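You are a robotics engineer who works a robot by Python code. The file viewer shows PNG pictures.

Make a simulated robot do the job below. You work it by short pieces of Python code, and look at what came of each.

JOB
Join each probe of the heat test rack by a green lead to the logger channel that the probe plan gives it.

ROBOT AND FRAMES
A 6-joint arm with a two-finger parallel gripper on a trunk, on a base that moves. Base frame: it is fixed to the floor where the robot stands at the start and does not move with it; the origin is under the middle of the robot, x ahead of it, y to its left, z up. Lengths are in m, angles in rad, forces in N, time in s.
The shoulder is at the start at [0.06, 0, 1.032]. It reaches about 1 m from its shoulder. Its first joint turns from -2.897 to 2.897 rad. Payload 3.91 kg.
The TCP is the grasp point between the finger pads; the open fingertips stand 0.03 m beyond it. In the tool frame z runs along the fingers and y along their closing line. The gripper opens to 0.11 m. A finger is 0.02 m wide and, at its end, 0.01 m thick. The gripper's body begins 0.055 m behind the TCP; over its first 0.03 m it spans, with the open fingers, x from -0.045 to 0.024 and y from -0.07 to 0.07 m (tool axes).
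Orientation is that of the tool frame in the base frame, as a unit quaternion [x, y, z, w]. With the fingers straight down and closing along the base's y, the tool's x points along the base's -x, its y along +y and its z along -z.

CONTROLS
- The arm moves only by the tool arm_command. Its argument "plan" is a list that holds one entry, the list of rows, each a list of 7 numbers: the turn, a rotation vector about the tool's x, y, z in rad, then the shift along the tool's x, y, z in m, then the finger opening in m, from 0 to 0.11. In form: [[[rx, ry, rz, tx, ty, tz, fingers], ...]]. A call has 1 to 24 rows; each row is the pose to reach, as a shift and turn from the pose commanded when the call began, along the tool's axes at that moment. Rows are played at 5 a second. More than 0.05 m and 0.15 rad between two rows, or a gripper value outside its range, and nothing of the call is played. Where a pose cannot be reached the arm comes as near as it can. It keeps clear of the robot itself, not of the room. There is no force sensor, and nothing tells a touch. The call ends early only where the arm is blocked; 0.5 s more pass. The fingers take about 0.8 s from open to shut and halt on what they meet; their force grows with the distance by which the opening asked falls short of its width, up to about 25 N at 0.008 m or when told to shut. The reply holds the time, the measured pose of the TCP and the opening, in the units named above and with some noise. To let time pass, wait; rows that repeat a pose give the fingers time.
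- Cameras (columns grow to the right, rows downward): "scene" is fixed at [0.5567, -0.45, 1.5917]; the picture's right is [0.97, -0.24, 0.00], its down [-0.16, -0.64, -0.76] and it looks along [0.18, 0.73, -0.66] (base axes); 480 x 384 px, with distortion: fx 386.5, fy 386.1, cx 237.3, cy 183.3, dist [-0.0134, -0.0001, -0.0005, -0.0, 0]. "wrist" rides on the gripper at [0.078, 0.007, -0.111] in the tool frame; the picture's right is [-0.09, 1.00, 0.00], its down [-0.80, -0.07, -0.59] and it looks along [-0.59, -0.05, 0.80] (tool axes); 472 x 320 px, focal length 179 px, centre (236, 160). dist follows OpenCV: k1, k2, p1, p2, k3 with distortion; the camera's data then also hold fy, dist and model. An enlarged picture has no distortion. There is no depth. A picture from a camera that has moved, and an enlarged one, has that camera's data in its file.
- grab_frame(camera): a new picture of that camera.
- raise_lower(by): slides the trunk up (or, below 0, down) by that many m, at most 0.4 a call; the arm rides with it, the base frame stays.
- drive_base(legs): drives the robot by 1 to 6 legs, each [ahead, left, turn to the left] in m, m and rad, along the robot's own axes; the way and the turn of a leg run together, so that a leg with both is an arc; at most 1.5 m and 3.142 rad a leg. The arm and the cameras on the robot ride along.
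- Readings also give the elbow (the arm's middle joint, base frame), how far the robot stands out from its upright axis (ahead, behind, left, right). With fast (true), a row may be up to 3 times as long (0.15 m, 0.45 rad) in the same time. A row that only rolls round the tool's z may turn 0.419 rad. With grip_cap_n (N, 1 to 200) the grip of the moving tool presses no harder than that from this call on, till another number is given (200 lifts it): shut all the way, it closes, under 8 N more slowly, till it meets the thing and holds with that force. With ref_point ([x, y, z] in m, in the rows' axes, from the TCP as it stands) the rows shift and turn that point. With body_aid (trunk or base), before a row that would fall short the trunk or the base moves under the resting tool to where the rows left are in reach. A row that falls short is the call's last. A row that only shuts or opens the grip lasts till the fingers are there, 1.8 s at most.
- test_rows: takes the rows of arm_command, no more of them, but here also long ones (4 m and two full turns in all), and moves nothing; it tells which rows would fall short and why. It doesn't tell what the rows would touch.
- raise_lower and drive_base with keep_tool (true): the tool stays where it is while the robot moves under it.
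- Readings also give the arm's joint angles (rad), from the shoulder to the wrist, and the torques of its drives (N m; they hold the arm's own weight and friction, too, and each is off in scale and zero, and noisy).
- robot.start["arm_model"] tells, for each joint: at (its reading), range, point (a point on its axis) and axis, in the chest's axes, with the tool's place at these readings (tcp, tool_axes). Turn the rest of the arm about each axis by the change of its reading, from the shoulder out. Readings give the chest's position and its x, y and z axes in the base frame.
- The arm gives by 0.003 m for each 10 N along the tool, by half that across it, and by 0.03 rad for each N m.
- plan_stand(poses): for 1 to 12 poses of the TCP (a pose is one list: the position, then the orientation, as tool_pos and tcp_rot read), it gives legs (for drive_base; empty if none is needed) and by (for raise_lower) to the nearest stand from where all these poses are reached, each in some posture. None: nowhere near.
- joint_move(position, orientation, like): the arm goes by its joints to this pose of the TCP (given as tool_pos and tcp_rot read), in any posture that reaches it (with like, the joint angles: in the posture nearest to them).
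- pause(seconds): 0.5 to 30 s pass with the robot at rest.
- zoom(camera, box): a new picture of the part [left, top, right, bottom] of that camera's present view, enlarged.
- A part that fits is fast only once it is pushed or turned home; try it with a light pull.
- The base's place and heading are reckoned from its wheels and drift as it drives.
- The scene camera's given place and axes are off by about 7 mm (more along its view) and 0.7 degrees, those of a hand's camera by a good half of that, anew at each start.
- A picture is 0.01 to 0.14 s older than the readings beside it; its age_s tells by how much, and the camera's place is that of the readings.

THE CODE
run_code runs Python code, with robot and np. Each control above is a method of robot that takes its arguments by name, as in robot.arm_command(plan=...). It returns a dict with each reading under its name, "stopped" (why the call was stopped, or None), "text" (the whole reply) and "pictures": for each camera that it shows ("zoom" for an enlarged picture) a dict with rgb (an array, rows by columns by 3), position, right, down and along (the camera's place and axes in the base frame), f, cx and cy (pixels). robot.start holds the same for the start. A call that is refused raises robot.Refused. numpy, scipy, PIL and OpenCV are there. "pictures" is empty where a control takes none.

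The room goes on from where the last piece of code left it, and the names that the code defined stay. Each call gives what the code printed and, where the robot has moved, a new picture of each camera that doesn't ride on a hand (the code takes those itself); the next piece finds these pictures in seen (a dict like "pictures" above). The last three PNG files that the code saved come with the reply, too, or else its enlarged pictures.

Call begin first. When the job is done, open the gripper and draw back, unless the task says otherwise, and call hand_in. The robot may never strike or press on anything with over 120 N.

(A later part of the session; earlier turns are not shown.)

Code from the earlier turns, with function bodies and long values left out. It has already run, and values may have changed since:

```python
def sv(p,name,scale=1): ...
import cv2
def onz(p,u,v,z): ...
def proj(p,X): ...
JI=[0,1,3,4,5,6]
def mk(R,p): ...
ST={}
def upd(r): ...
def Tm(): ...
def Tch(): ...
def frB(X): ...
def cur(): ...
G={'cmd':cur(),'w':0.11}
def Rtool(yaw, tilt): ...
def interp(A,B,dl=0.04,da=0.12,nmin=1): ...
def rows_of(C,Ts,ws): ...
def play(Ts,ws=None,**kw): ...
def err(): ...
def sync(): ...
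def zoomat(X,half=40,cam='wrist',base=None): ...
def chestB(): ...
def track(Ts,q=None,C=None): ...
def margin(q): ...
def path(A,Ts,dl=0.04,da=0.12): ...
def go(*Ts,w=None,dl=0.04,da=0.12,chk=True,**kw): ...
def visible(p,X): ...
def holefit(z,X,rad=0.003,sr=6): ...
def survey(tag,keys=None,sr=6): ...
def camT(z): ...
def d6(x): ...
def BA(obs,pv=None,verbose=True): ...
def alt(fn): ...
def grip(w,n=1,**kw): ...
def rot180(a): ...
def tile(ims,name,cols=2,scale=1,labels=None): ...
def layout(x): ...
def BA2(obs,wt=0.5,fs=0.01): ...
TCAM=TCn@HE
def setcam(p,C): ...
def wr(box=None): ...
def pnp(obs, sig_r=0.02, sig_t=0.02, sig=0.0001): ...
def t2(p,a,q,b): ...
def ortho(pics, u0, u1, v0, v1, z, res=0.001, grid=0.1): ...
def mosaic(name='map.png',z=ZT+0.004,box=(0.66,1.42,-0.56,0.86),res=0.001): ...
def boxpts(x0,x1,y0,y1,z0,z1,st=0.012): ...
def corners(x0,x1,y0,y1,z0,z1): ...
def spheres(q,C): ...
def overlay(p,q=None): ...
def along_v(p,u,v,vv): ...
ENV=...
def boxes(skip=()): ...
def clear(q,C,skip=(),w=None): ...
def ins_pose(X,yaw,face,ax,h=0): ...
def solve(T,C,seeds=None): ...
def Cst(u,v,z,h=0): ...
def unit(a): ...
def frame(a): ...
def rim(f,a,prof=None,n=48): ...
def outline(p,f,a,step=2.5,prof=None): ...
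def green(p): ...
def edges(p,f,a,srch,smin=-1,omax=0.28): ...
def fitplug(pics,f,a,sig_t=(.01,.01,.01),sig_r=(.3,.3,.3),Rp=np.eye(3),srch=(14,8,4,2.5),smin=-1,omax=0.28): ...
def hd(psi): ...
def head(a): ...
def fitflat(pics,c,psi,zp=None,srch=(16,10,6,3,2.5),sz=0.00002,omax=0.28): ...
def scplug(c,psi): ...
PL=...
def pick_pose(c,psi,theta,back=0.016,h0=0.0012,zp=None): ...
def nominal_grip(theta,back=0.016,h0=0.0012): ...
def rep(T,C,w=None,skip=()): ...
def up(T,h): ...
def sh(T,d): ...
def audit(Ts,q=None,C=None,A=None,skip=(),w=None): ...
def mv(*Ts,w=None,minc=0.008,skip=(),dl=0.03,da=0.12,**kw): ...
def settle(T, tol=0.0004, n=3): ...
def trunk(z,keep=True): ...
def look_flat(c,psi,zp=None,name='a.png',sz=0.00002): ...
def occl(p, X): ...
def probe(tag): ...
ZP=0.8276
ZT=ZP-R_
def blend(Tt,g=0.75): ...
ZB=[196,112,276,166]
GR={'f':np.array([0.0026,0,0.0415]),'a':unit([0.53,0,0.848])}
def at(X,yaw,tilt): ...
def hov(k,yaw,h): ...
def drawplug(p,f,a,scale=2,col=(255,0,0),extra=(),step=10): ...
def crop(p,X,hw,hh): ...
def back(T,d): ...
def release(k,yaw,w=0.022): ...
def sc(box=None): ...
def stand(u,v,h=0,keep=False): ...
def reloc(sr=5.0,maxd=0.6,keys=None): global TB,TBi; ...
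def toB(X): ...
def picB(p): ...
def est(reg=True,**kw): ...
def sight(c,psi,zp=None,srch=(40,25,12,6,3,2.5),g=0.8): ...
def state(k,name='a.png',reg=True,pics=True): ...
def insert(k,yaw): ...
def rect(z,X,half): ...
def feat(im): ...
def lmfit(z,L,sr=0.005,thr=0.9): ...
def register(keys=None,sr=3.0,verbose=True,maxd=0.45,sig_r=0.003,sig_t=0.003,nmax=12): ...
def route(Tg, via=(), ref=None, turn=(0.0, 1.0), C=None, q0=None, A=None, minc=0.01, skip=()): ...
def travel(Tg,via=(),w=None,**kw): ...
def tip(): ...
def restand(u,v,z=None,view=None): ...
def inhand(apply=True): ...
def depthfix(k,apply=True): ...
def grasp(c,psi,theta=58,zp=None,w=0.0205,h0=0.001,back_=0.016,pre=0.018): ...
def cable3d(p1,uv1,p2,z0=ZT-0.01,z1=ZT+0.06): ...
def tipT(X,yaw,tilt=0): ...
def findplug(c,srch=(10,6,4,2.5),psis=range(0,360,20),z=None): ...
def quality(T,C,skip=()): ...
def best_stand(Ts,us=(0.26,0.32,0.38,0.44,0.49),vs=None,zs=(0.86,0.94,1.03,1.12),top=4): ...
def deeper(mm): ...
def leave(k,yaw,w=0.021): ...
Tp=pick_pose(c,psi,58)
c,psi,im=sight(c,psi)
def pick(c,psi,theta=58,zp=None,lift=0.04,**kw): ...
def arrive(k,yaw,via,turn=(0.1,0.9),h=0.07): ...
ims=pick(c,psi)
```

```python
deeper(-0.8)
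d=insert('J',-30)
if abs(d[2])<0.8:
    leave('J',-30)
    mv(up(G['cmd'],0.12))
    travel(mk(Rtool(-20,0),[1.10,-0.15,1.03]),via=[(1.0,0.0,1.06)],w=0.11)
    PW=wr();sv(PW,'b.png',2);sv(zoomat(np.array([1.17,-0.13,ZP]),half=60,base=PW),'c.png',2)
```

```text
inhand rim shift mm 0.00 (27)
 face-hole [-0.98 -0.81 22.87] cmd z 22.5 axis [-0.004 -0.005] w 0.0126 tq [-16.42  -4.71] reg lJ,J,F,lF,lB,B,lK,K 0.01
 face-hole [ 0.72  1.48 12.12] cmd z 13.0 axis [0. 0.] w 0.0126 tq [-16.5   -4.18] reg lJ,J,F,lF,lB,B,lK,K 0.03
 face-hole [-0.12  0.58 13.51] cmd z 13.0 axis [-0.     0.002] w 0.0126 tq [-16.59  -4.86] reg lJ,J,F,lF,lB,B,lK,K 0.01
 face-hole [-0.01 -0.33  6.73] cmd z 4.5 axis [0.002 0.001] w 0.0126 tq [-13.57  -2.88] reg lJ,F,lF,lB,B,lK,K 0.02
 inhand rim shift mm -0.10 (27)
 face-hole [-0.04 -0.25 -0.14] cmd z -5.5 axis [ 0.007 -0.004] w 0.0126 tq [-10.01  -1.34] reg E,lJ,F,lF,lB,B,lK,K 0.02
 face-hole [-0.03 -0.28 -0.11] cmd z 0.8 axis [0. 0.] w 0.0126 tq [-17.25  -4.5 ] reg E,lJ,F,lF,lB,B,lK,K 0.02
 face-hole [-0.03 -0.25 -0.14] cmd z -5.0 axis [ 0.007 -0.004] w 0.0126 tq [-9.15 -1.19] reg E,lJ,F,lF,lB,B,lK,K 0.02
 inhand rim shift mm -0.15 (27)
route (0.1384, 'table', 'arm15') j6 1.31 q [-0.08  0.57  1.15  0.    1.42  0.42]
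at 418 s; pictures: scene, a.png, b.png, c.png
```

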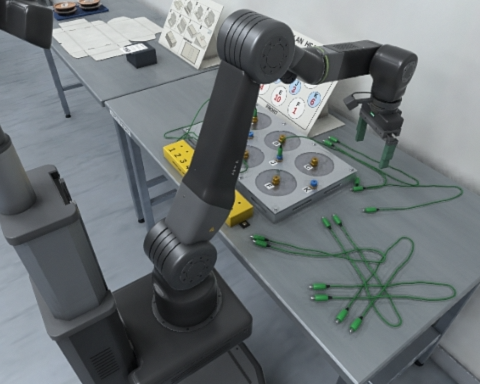

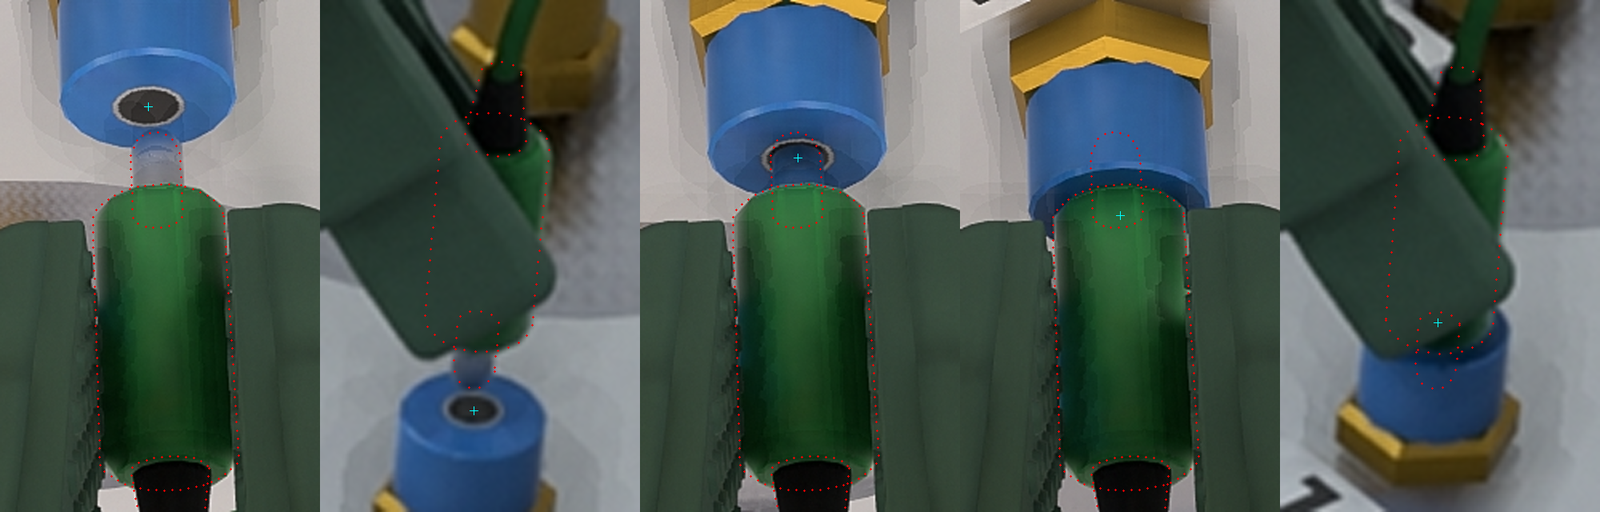

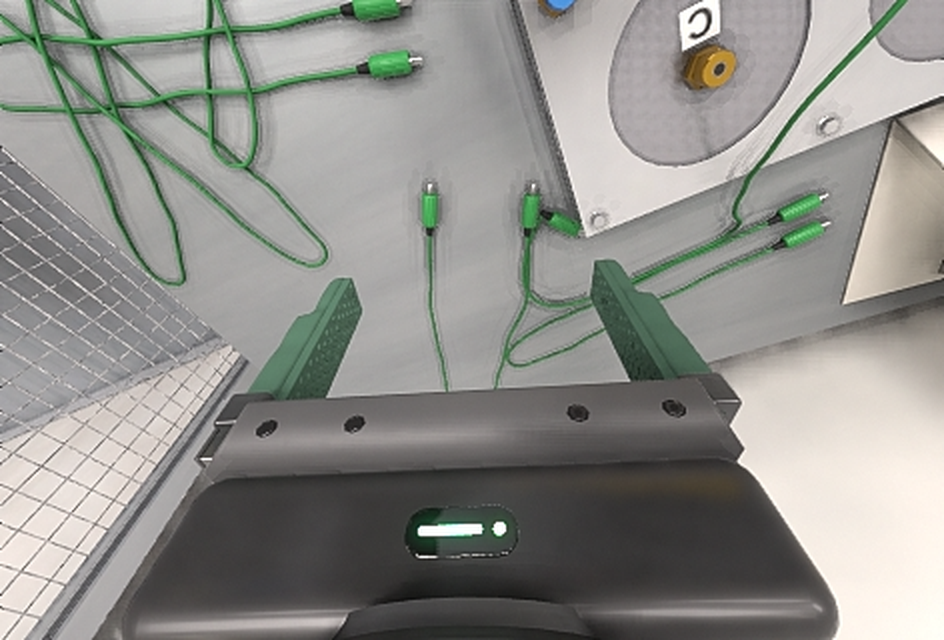

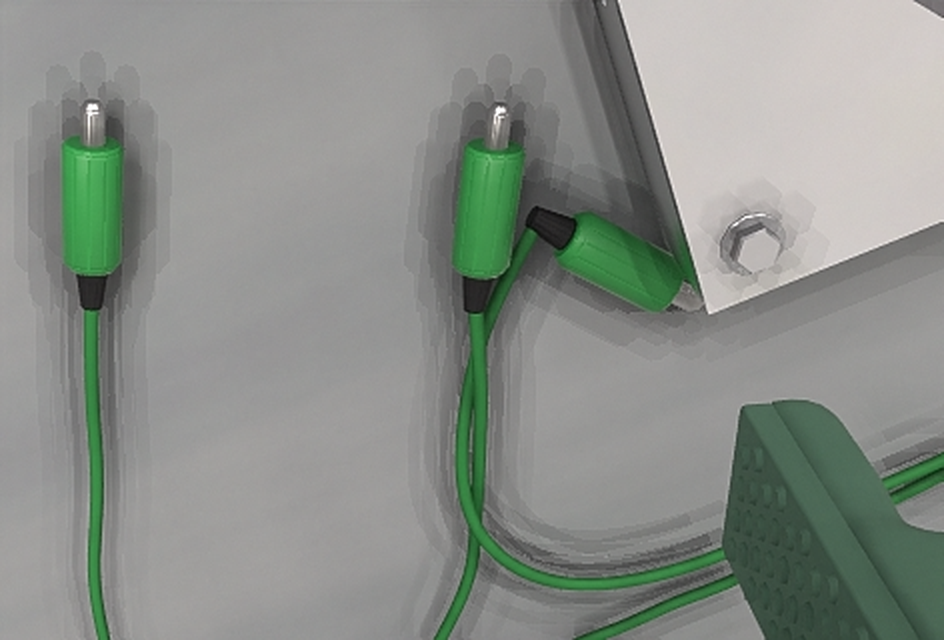

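```python
Tt=est();z=setcam(zoomat(np.array([1.17,-0.13,ZP]),half=60,base=PW),Tt@TCAM);print(G['ks'])
def twopt(z,boot,pin,zp=None,sc_=2):
    zp=ZP if zp is None else zp
    b=onz(z,boot[0]/sc_,boot[1]/sc_,zp);p=onz(z,pin[0]/sc_,pin[1]/sc_,zp);a=unit(p-b)
    c,psi,qq=fitflat([z],(b+p)/2,head(a),zp,srch=(10,6,3,2.5));print(c,round(psi,1),qq,'len %.1f'%(np.linalg.norm(p-b)*1000));return c,psi
PL['R2a']=twopt(z,(532,218),(700,303));PL['R3a']=twopt(z,(476,312),(501,102));PL['R3b']=twopt(z,(92,310),(93,100))
print('corner',onz(z,708/2,314/2,0.8607),onz(z,620/2,5/2,0.8607),onz(z,940/2,222/2,0.8607))
ENV['rack']=(0.852,1.176,-0.085,0.42,0.8,0.862)
C=chestB()
for th,bk in((58,0.016),(58,0.020),(50,0.019)):
    T=pick_pose(*PL['R2a'],th,bk);q=solve(T,C)[0]
    tab=ENV.pop('table');print(th,bk,q[JI].round(2),clear(q,C,w=0.018));ENV['table']=tab
```

```text
C,lC 0.00
[ 1.171  -0.0931  0.8276] 39.0 ([70], 0.2) len 47.5
[ 1.1474 -0.1171  0.8276] 153.9 ([67], 0.18) len 49.1
[ 1.109  -0.1993  0.8276] 151.1 ([71], 0.15) len 49.2
corner [ 1.1754 -0.0807  0.8607] [ 1.1068 -0.0808  0.8607] [ 1.1753 -0.0321  0.8607]
58 0.016 [0.18 0.82 1.49 1.53 0.71 1.07] (-0.0111, 'rack', 'hand')
58 0.02 [0.19 0.82 1.49 1.53 0.71 1.06] (-0.0102, 'rack', 'hand')
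50 0.019 [0.12 0.78 1.46 1.26 0.62 1.35] (-0.0103, 'rack', 'hand')
at 418 s; pictures: 2146_zoom.png, 2147_zoom.png, 2148_zoom.png
```

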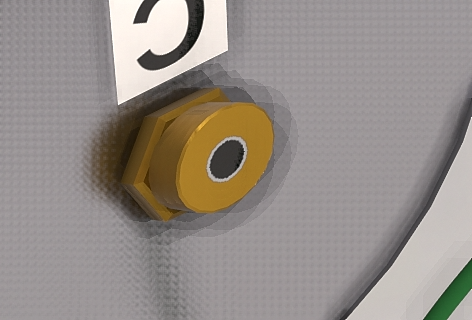

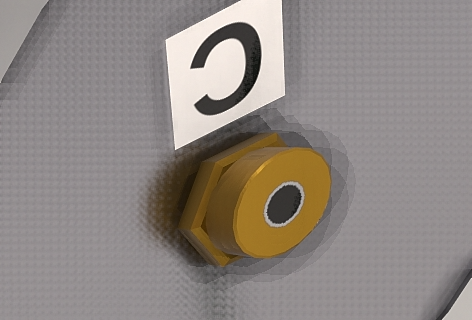

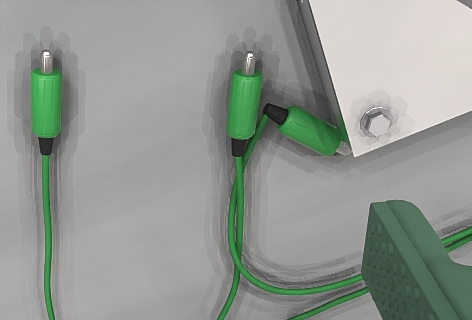

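```python
ENV['rack']=(0.852,1.176,-0.082,0.42,0.8,0.862)
zA=z
travel(tipT([1.235,-0.11,0.90],-90,0),w=0.05)
Tt=est();zB=setcam(zoomat(np.array([1.235,-0.11,ZT+0.01]),half=50),Tt@TCAM);print(G['ks'])
CP=[]
for uv in[(495,553),(530,574),(580,583),(630,577),(680,564)]:
    X=cable3d(zA,(uv[0]/2,uv[1]/2),zB,ZT,ZT+0.03);print(X);CP.append(X)
im=zB['rgb'].copy()
for X in CP:
    if X is not None: cv2.drawMarker(im,tuple(int(v) for v in proj(zB,X)[0]),(255,0,0),0,9,1)
sv({'rgb':im},'a.png',2);sv(wr(),'b.png',2)
```

```text
route (0.123, 'rack', 'hand') j6 1.39 q [-0.12  0.96  0.75  0.    1.42  1.69]

[ 1.2385 -0.1457  0.8264]
[ 1.2443 -0.1387  0.833 ]
[ 1.2566 -0.1275  0.8279]
[ 1.2616 -0.1145  0.8262]
[ 1.2636 -0.1009  0.8255]
at 421 s; pictures: scene, a.png, b.png
```

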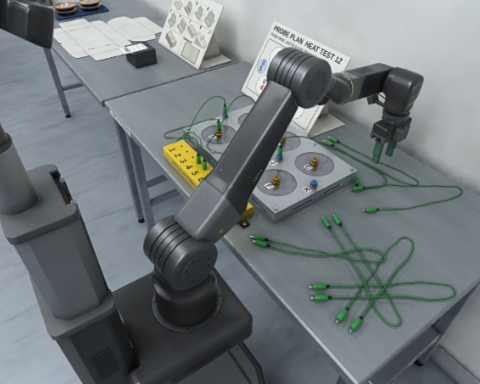

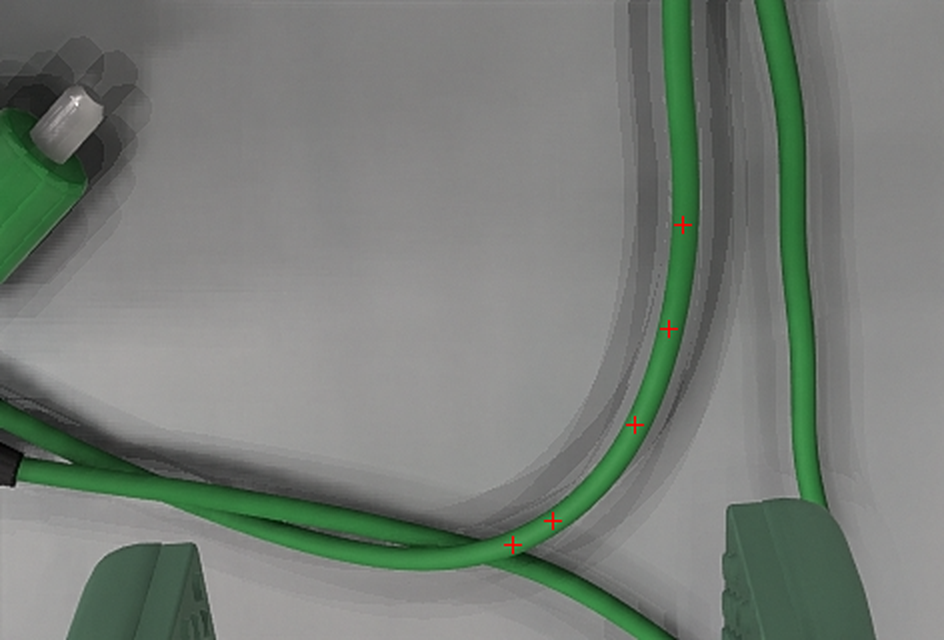

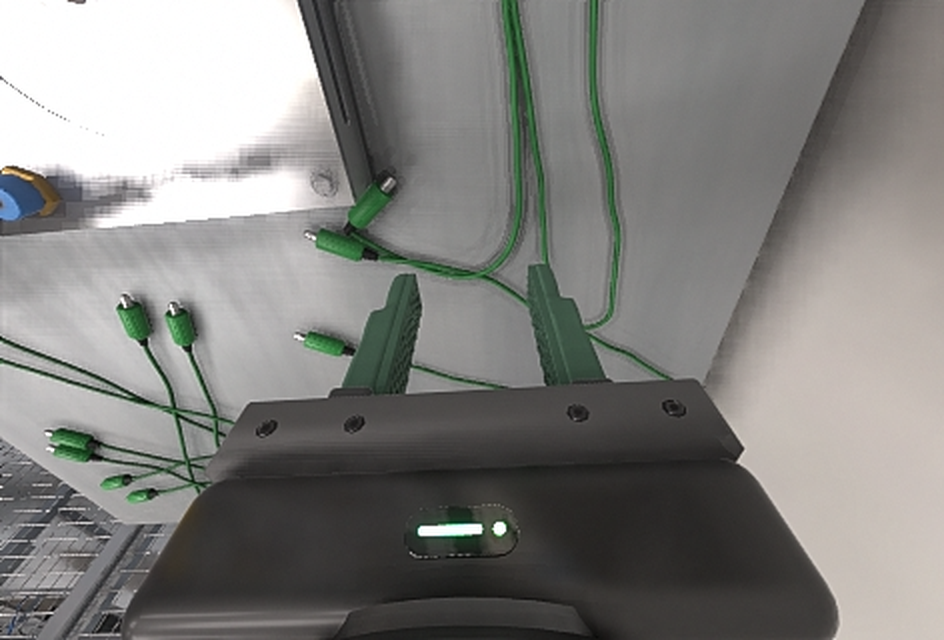

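```python
Xc=np.array([1.2555,-0.128,ZT+0.0015])
travel(tipT(Xc+[0,0,0.05],54),w=0.013)
mv(tipT(Xc+[0,0,0.015],54),dl=0.015)
z=wr(ZB);im=z['rgb'].copy()
cv2.drawMarker(im,tuple(int(v) for v in proj(z,tip()*[1,1,0]+[0,0,0.827])[0]),(255,0,0),0,9,1)
print(err());tile([im,wr()],'a.png',scale=1.6)
```

```text
route (0.0978, 'rack', 'hand') j6 1.42 q [-0.1   1.04  0.68  0.    1.42 -0.86]
[-0.2028  1.6448 -2.1     0.2527 -0.0424 -0.1821]
at 428 s; pictures: scene, a.png
```

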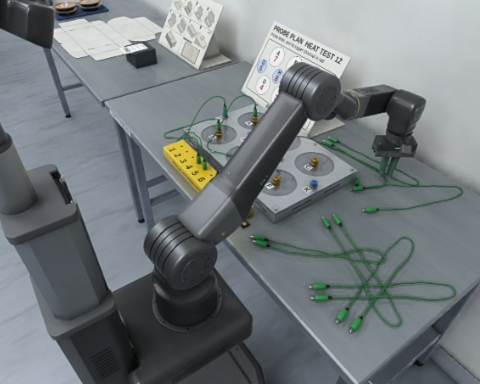

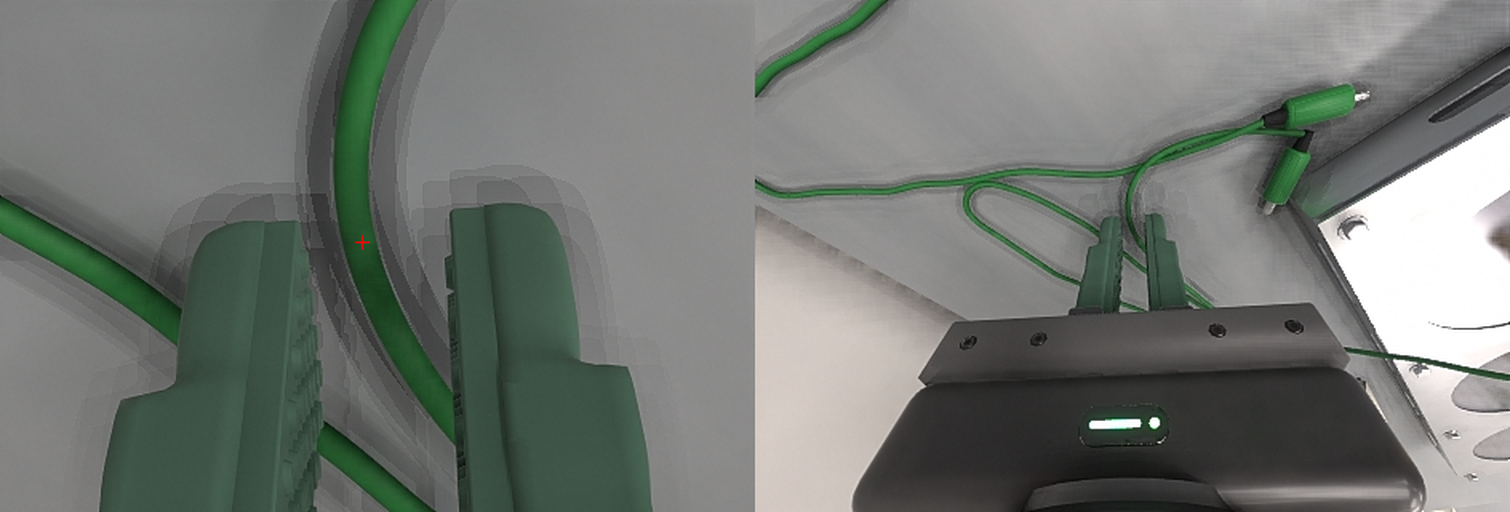

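```python
go(tipT(Xc+[0,0,0.001],54),dl=0.008);grip(0.0,grip_cap_n=12);print(ST['width'])
ims=[]
for X in([1.25,-0.125,0.86],[1.24,-0.12,0.90],[1.23,-0.12,0.95],[1.22,-0.12,1.0]):
    mv(tipT(X,54),dl=0.008);upd(robot.pause(seconds=0.5));ims.append(sc([310,110,450,222]))
print(ST['width']);tile(ims,'a.png',scale=1.5)
```

```text
0.0026
0.0026
at 440 s; pictures: scene, a.png
```

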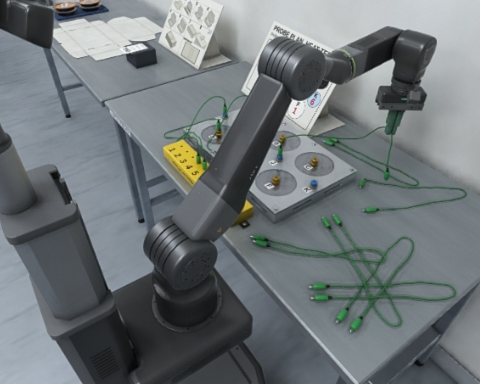

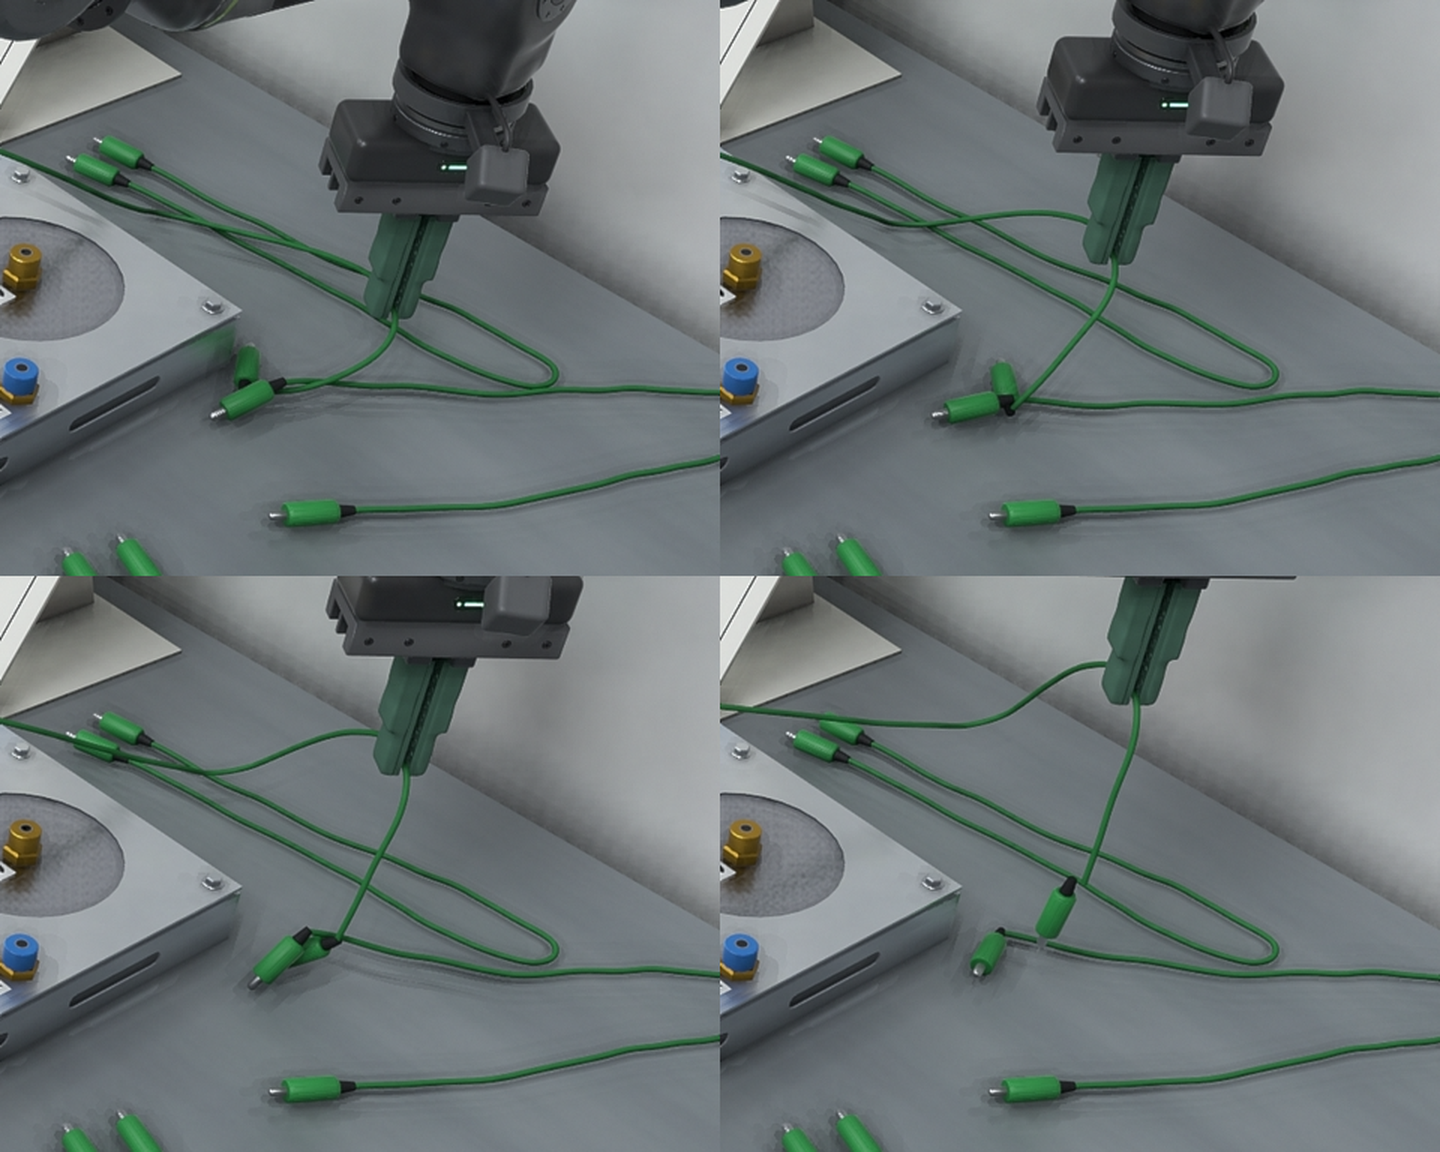

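```python
mv(tipT([1.235,-0.16,1.0],100),tipT([1.25,-0.215,1.0],150),dl=0.01,da=0.08)
upd(robot.pause(seconds=1.5));ims=[sc([310,130,470,258])]
mv(tipT([1.25,-0.215,0.965],150),dl=0.008);ims.append(sc([310,130,470,258]))
mv(tipT([1.215,-0.198,0.92],150),tipT([1.18,-0.18,0.865],150),dl=0.008);ims.append(sc([310,130,470,258]))
tile(ims+[wr()],'a.png',scale=1.5)
```

```text
at 455 s; pictures: scene, a.png
```

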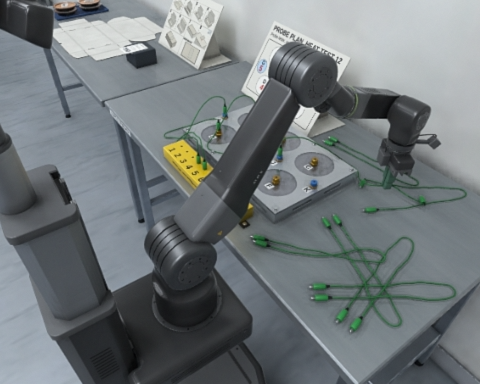

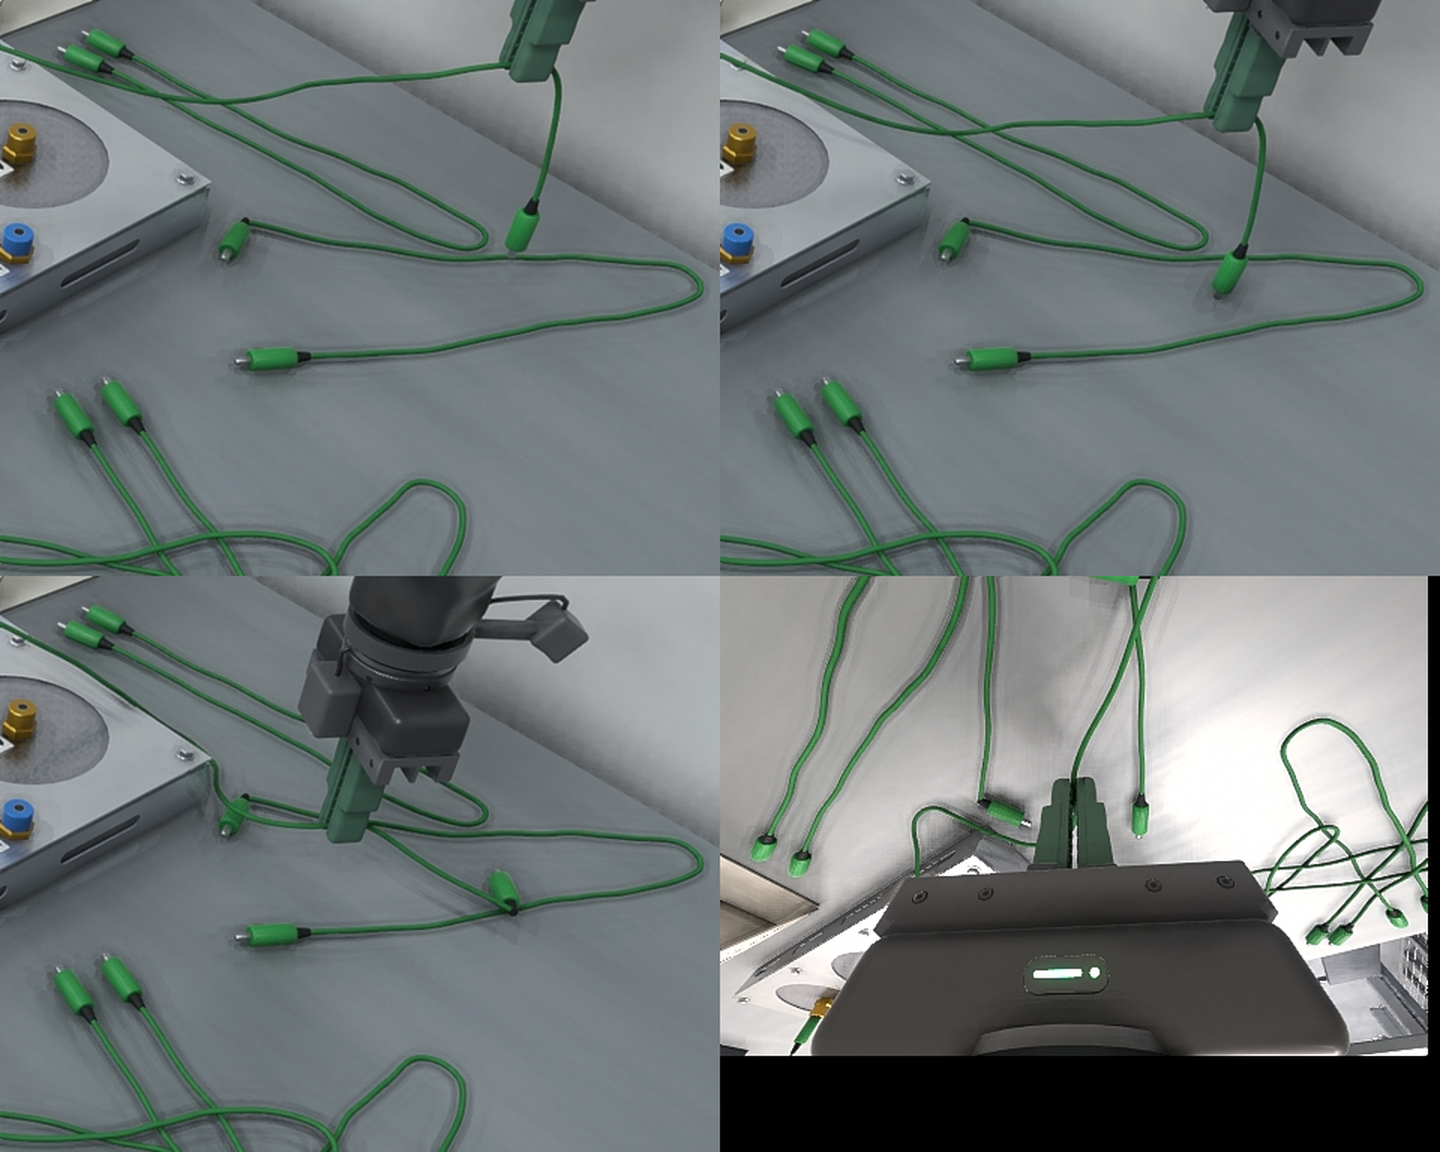

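```python
mv(tipT([1.135,-0.205,0.845],150),dl=0.008);ims=[sc([310,130,470,258])]
grip(0.012);upd(robot.pause(seconds=1.0));ims.append(sc([310,130,470,258]))
go(up(G['cmd'],0.1),dl=0.02,grip_cap_n=200)
travel(mk(Rtool(20,0),[1.12,-0.25,1.03]),w=0.11)
upd(robot.pause(seconds=1.0));ims.append(sc([310,130,470,258]));PW=wr()
tile(ims+[PW],'a.png',scale=1.5)
```

```text
route (0.1382, 'table', 'arm15') j6 1.34 q [ 0.1   0.65  1.03  0.    1.46 -0.46]
at 469 s; pictures: scene, a.png
```

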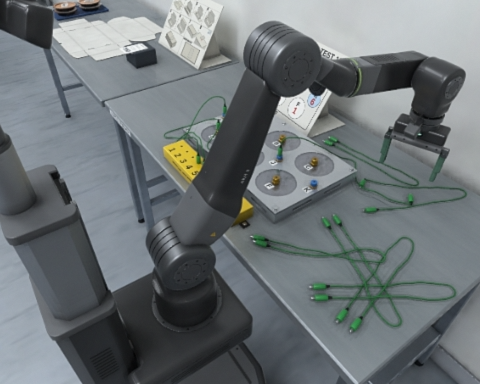

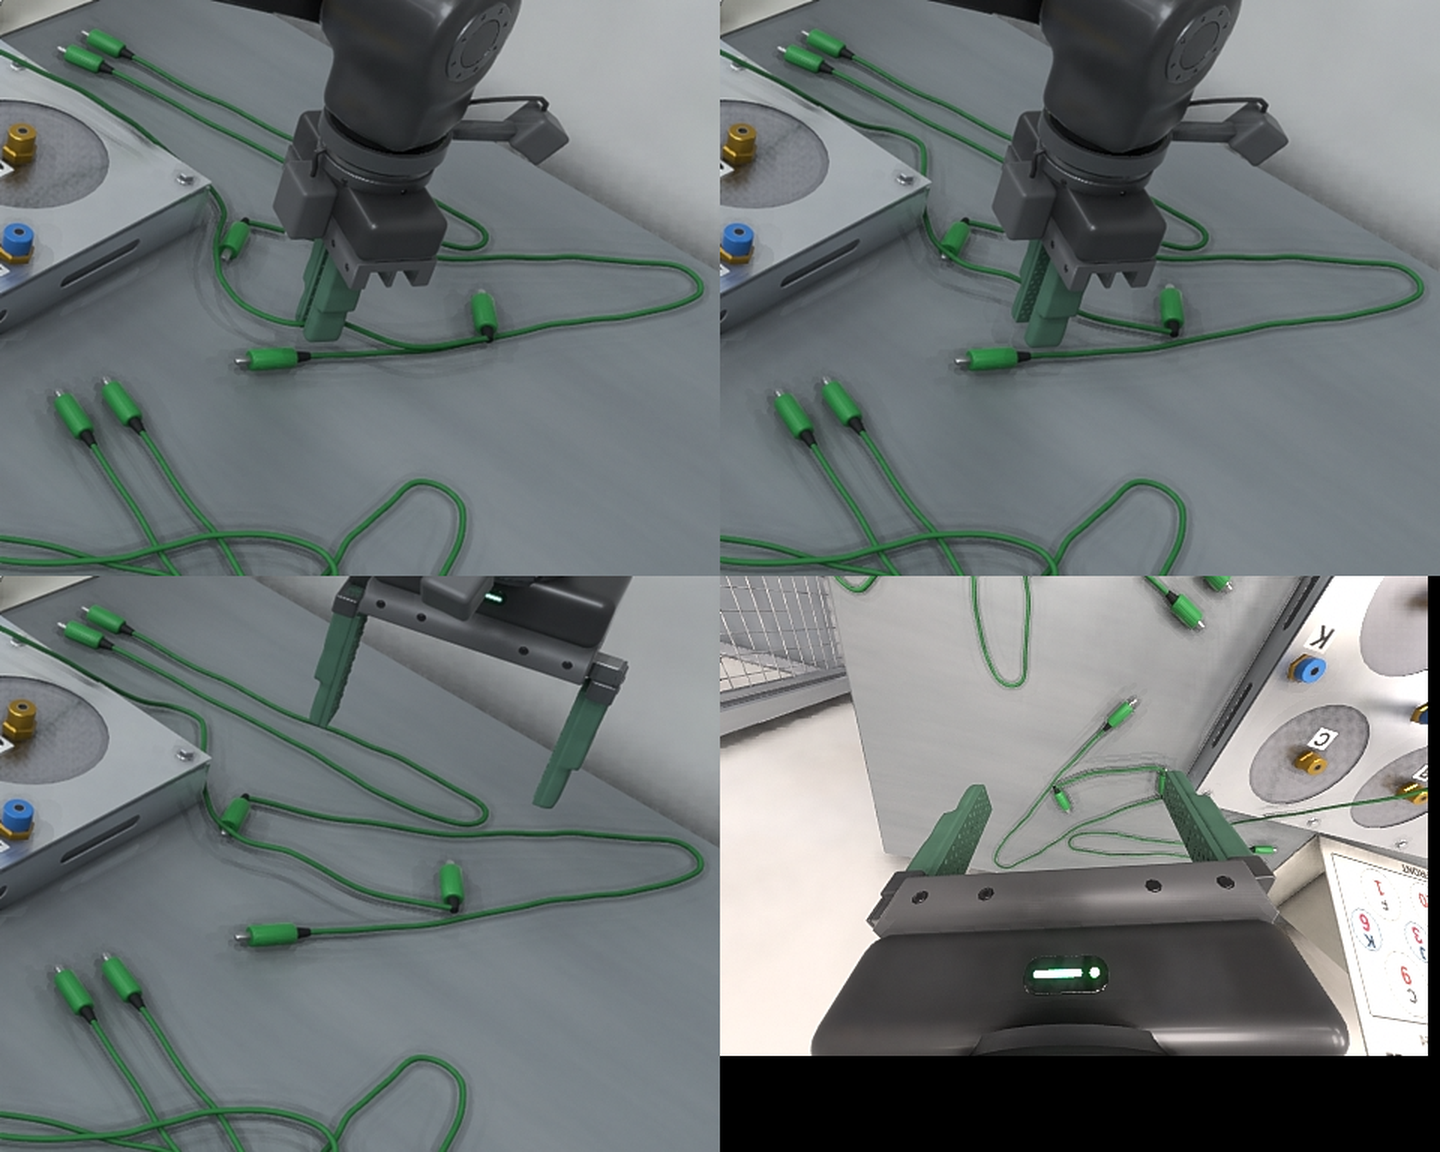

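```python
s=sc([310,130,470,258])
c,psi=twopt(s,(455,910-576),(450,860-576),sc_=1.5)
def approach(c,psi,theta=58,via=(),zp=None,w=0.021,h=0.035,hi=0.11):
    Tp=pick_pose(c,psi,theta,zp=zp);print(rep(Tp,chestB()))
    travel(up(Tp,hi),via=via,w=w)
    mv(up(Tp,h))
    c,psi,im=sight(c,psi,zp);tile([im,wr()],'a.png',scale=1.5);return c,psi
c,psi=approach(c,psi)
```

```text
[ 1.2378 -0.2343  0.8276] 39.9 ([28], 0.45) len 49.0
[([0.37, 0.97, 1.13, 1.25, 0.91, 1.29], (0.0237, 'table', 'hand'))]
route (0.1337, 'table', 'hand') j6 0.97 q [0.36 0.8  1.1  1.11 0.97 1.53]
plug [ 1.2397 -0.235   0.8276] 39.7 ([151], 0.28) shift [ 1.9 -0.7  0. ]
at 479 s; pictures: scene, a.png
```

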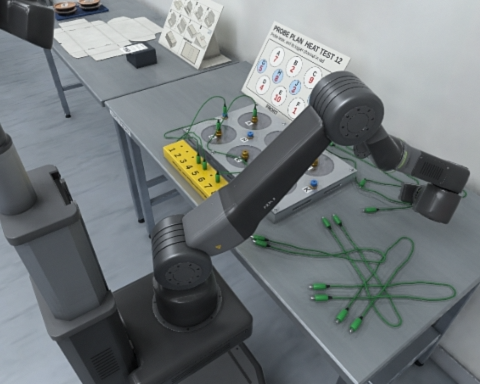

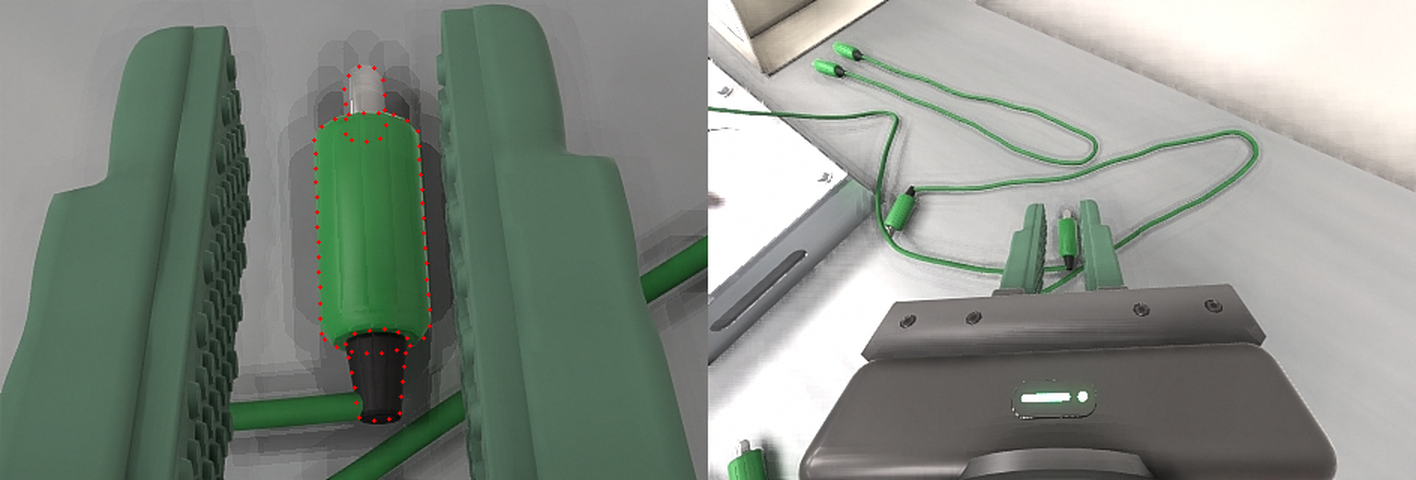

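```python
ims=pick(c,psi)
travel(at([0.97,0.12,1.22],-10,25),via=[(1.22,-0.2,1.0),(1.12,-0.05,1.15)],ref=GR['f'],turn=(0.1,0.9))
i0=sc([170,20,370,180])
stand(0.38,0.15,keep=True);print(ST['text'])
i1=sc([170,20,370,180])
tile([i0,i1],'b.png',scale=1.5);tile(ims,'a.png')
```

```text
byz [0.0031 0.0008 0.0398] ([173], 0.32) byscale [0.0026 0.0007 0.0407] ([173], 0.31) dz -0.90 a [0.5286 0.0022 0.8489] off [ 0.2 -0.8 -0.6]
width 0.0125
GR {'f': array([ 0.0027, -0.0003,  0.0405]), 'a': array([0.5286, 0.    , 0.8489])}
 inhand rim shift mm 0.12 (26)
route (0.0913, 'table', 'hand') j6 0.93 q [-0.86  0.22  1.1  -0.37  1.58  0.97]
chest [0.3786 0.1424 0.9518]
time_s: 497.6
tool_pos: [0.8505, 0.4362, 1.2566]
tcp_rot: [-0.083, 0.973, 0.017, 0.214]
width: 0.0125
joint angles: [-0.138, 0.272, 0.0, 1.009, -0.131, 1.443, 0.295]
joint torques: [-0.43, -13.4, -0.13, -7.11, -1.36, -0.33, 0.45]
elbow: [0.4191, 0.3146, 1.3797]
trunk travel left (down, up): [-0.367, 0.173]
robot x, y, heading: [0.2992, 0.2613, 0.337]
stands out: [0.599, 0.28, 0.28, 0.28]
chest position: [0.3024, 0.2639, 0.9518]
chest axes: [[0.9431, 0.3325, -0.0006], [-0.3325, 0.9431, -0.0003], [0.0005, 0.0005, 1.0]]
at 498 s; pictures: scene, b.png, a.png
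```

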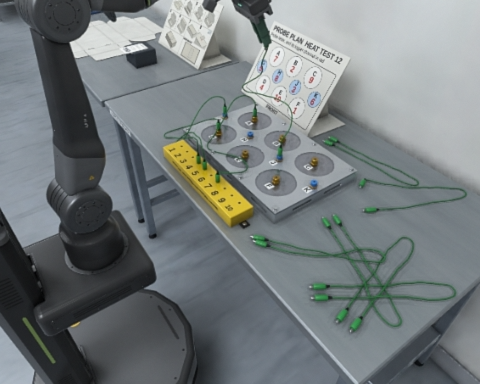

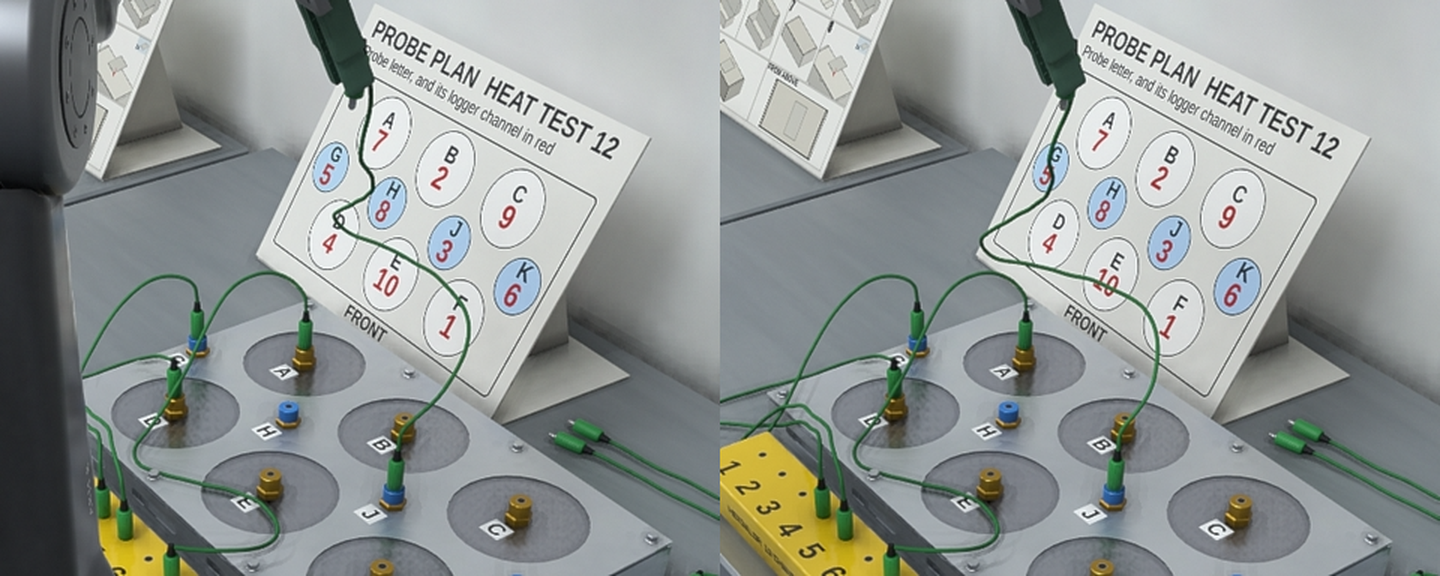

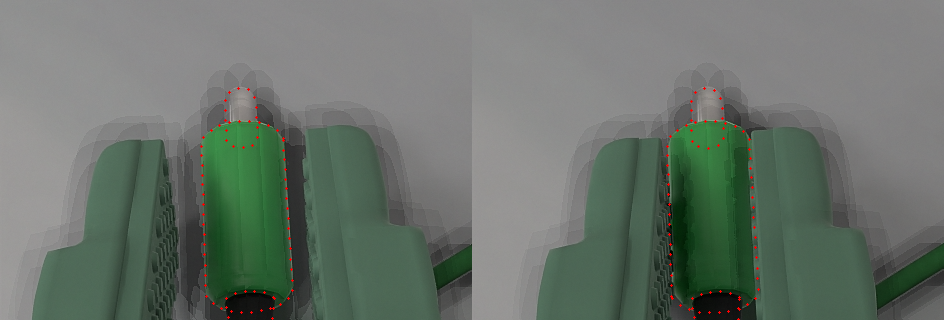

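```python
trunk(0.87);reloc(maxd=0.7)
travel(at([0.775,0.25,1.02],0,32),via=[(0.83,0.19,1.17)],ref=GR['f'])
reloc(sr=4)
arrive('3',0,[(0.785,0.257,0.96)],h=0.06)
tile([sc([150,70,330,214]),wr()],'b.png',scale=1.6)
```

```text
reg B,lB,K,lK,C,lC,lA 0.01 true-read [-4.2582 10.0508  0.1478] [-0.2034  0.1019  0.1331]
route (0.2066, 'plug4', 'hand') j6 1.08 q [-0.7  -0.19  1.84 -0.39  1.08  0.81]
reg d3,d4,d2,d5,d1,3,d6,2,1,d7,6,d8 0.01 true-read [-0.8604  0.5569  1.4345] [-0.0522 -0.1076  0.018 ]
route (0.1073, 'plug4', 'hand') j6 0.74 q [-0.64 -0.03  2.03 -0.49  0.74  0.94]
 inhand rim shift mm -0.14 (26)
 depthfix: boot not clear [ 1.8  2.   3.7 -0.1 -0.4  4.3  3.7]
 face-hole [ 1.8   3.01 20.74] cmd z 22.1 axis [ 0.001 -0.005] w 0.0125 tq [-5.46 -5.32] reg d3,d2,d4,d1,d5,3,2,1,d6,6,d7,d8 0.02
at 506 s; pictures: scene, a.png, b.png
```

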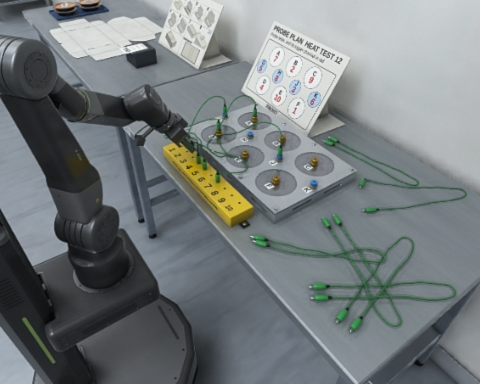

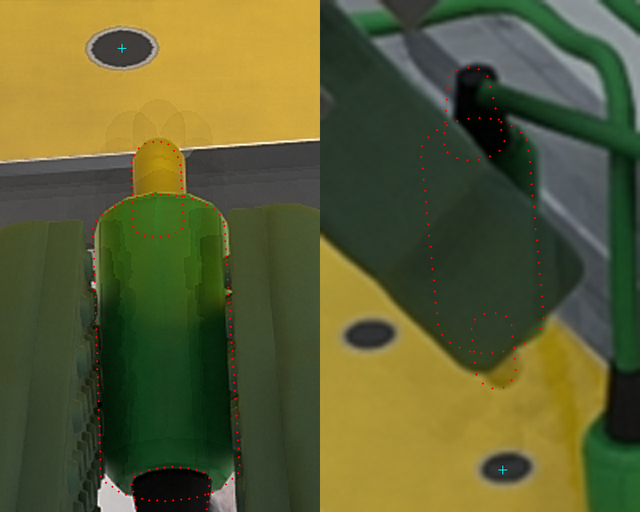

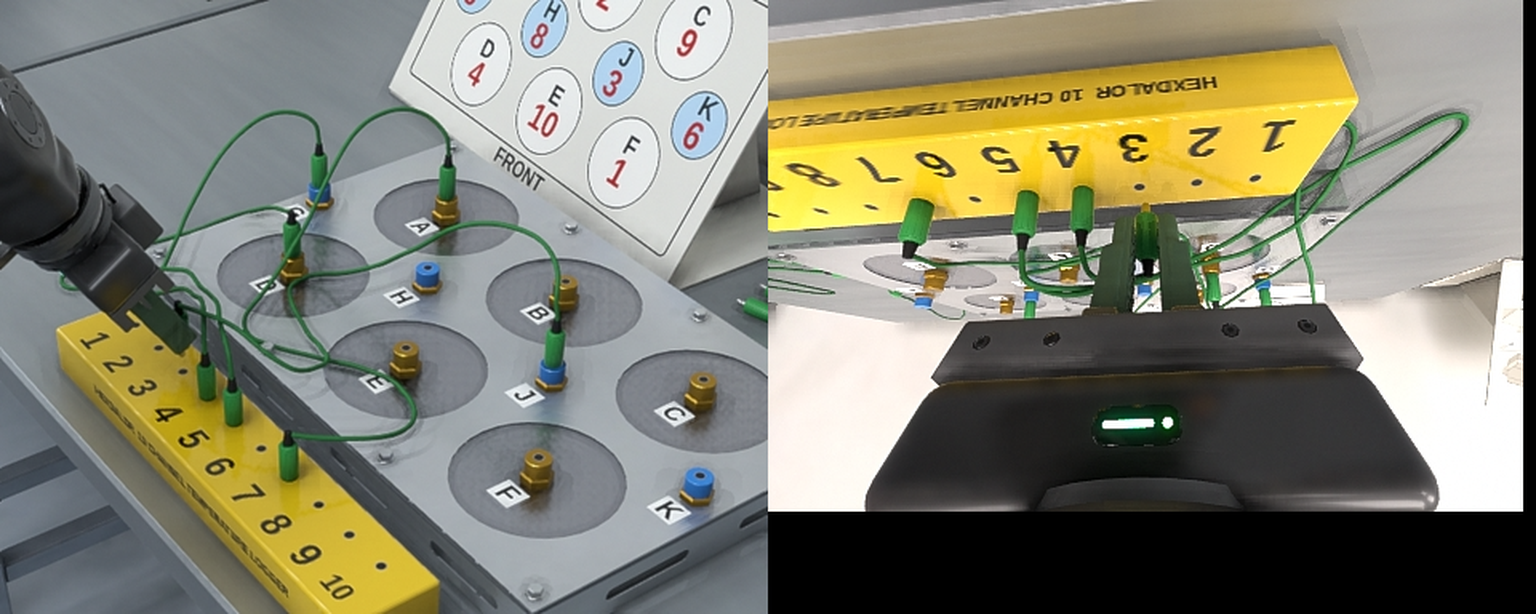

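```python
deeper(0.3)
d=insert('3',0)
if abs(d[2])<0.8:
    leave('3',0);w0=wr()
    mv(mk(Rtool(0,20),[0.72,0.22,1.08]),mk(Rtool(0,0),[0.86,0.16,1.2]),w=0.021)
    grip(0.11)
    tile([w0,sc([150,70,330,214])],'b.png',scale=1.5);sv(wr([130,40,350,189]),'c.png',2)
```

```text
inhand rim shift mm 0.00 (26)
 face-hole [ 2.06  3.01 20.59] cmd z 22.0 axis [ 0.001 -0.005] w 0.0125 tq [-5.46 -5.32] reg d3,d2,d4,d1,d5,3,2,1,d6,6,d7,d8 0.02
 face-hole [-0.13  0.26 13.07] cmd z 13.0 axis [ 0.001 -0.004] w 0.0125 tq [-5.55 -5.19] reg d3,d2,d4,d1,d5,3,2,1,d6,6,d7,d8 0.02
 face-hole [-0.16 -0.32  6.  ] cmd z 4.5 axis [-0.002 -0.   ] w 0.0125 tq [-3.71 -3.4 ] reg d3,d2,d4,d1,d5,2,1,d6,6,d7,d8,8 0.02
 inhand rim shift mm 0.01 (26)
 face-hole [-0.17 -0.32  0.16] cmd z -5.5 axis [0.005 0.005] w 0.0125 tq [ 0.55 -0.92] reg d3,d2,d4,d1,d5,2,1,d6,6,d7,d8,8 0.02
 face-hole [-0.15 -0.28  0.18] cmd z 0.8 axis [-0.003  0.002] w 0.0125 tq [-5.51 -6.12] reg d3,d2,d4,d1,d5,2,1,d6,6,d7,d8,8 0.03
 face-hole [-0.18 -0.25  0.15] cmd z -5.0 axis [0.004 0.001] w 0.0125 tq [-0.94 -1.18] reg d3,d2,d4,d1,d5,2,1,d6,6,d7,d8,8 0.03
 inhand rim shift mm 0.00 (26)
Traceback (most recent call last):
  File "code81", line 6, in <module>
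    mv(mk(Rtool(0,20),[0.72,0.22,1.08]),mk(Rtool(0,0),[0.86,0.16,1.2]),w=0.021)
    ~~^^^^^^^^^^^^^^^^^^^^^^^^^^^^^^^^^^^^^^^^^^^^^^^^^^^^^^^^^^^^^^^^^^^^^^^^^
  File "code24", line 12, in mv
    if not a['ok'] or a['clear'][0]<minc or a['margin']<0.01 or a['j6']<0.12: raise RuntimeError('refused by audit %s'%a)
                                                                              ^^^^^^^^^^^^^^^^^^^^^^^^^^^^^^^^^^^^^^^^^^^
RuntimeError: refused by audit {'ok': False, 'row': (8, 9), 'q': array([-0.23,  0.18,  1.05, -0.02,  1.85,  0.22])}
at 514 s; pictures: scene, a.png
```

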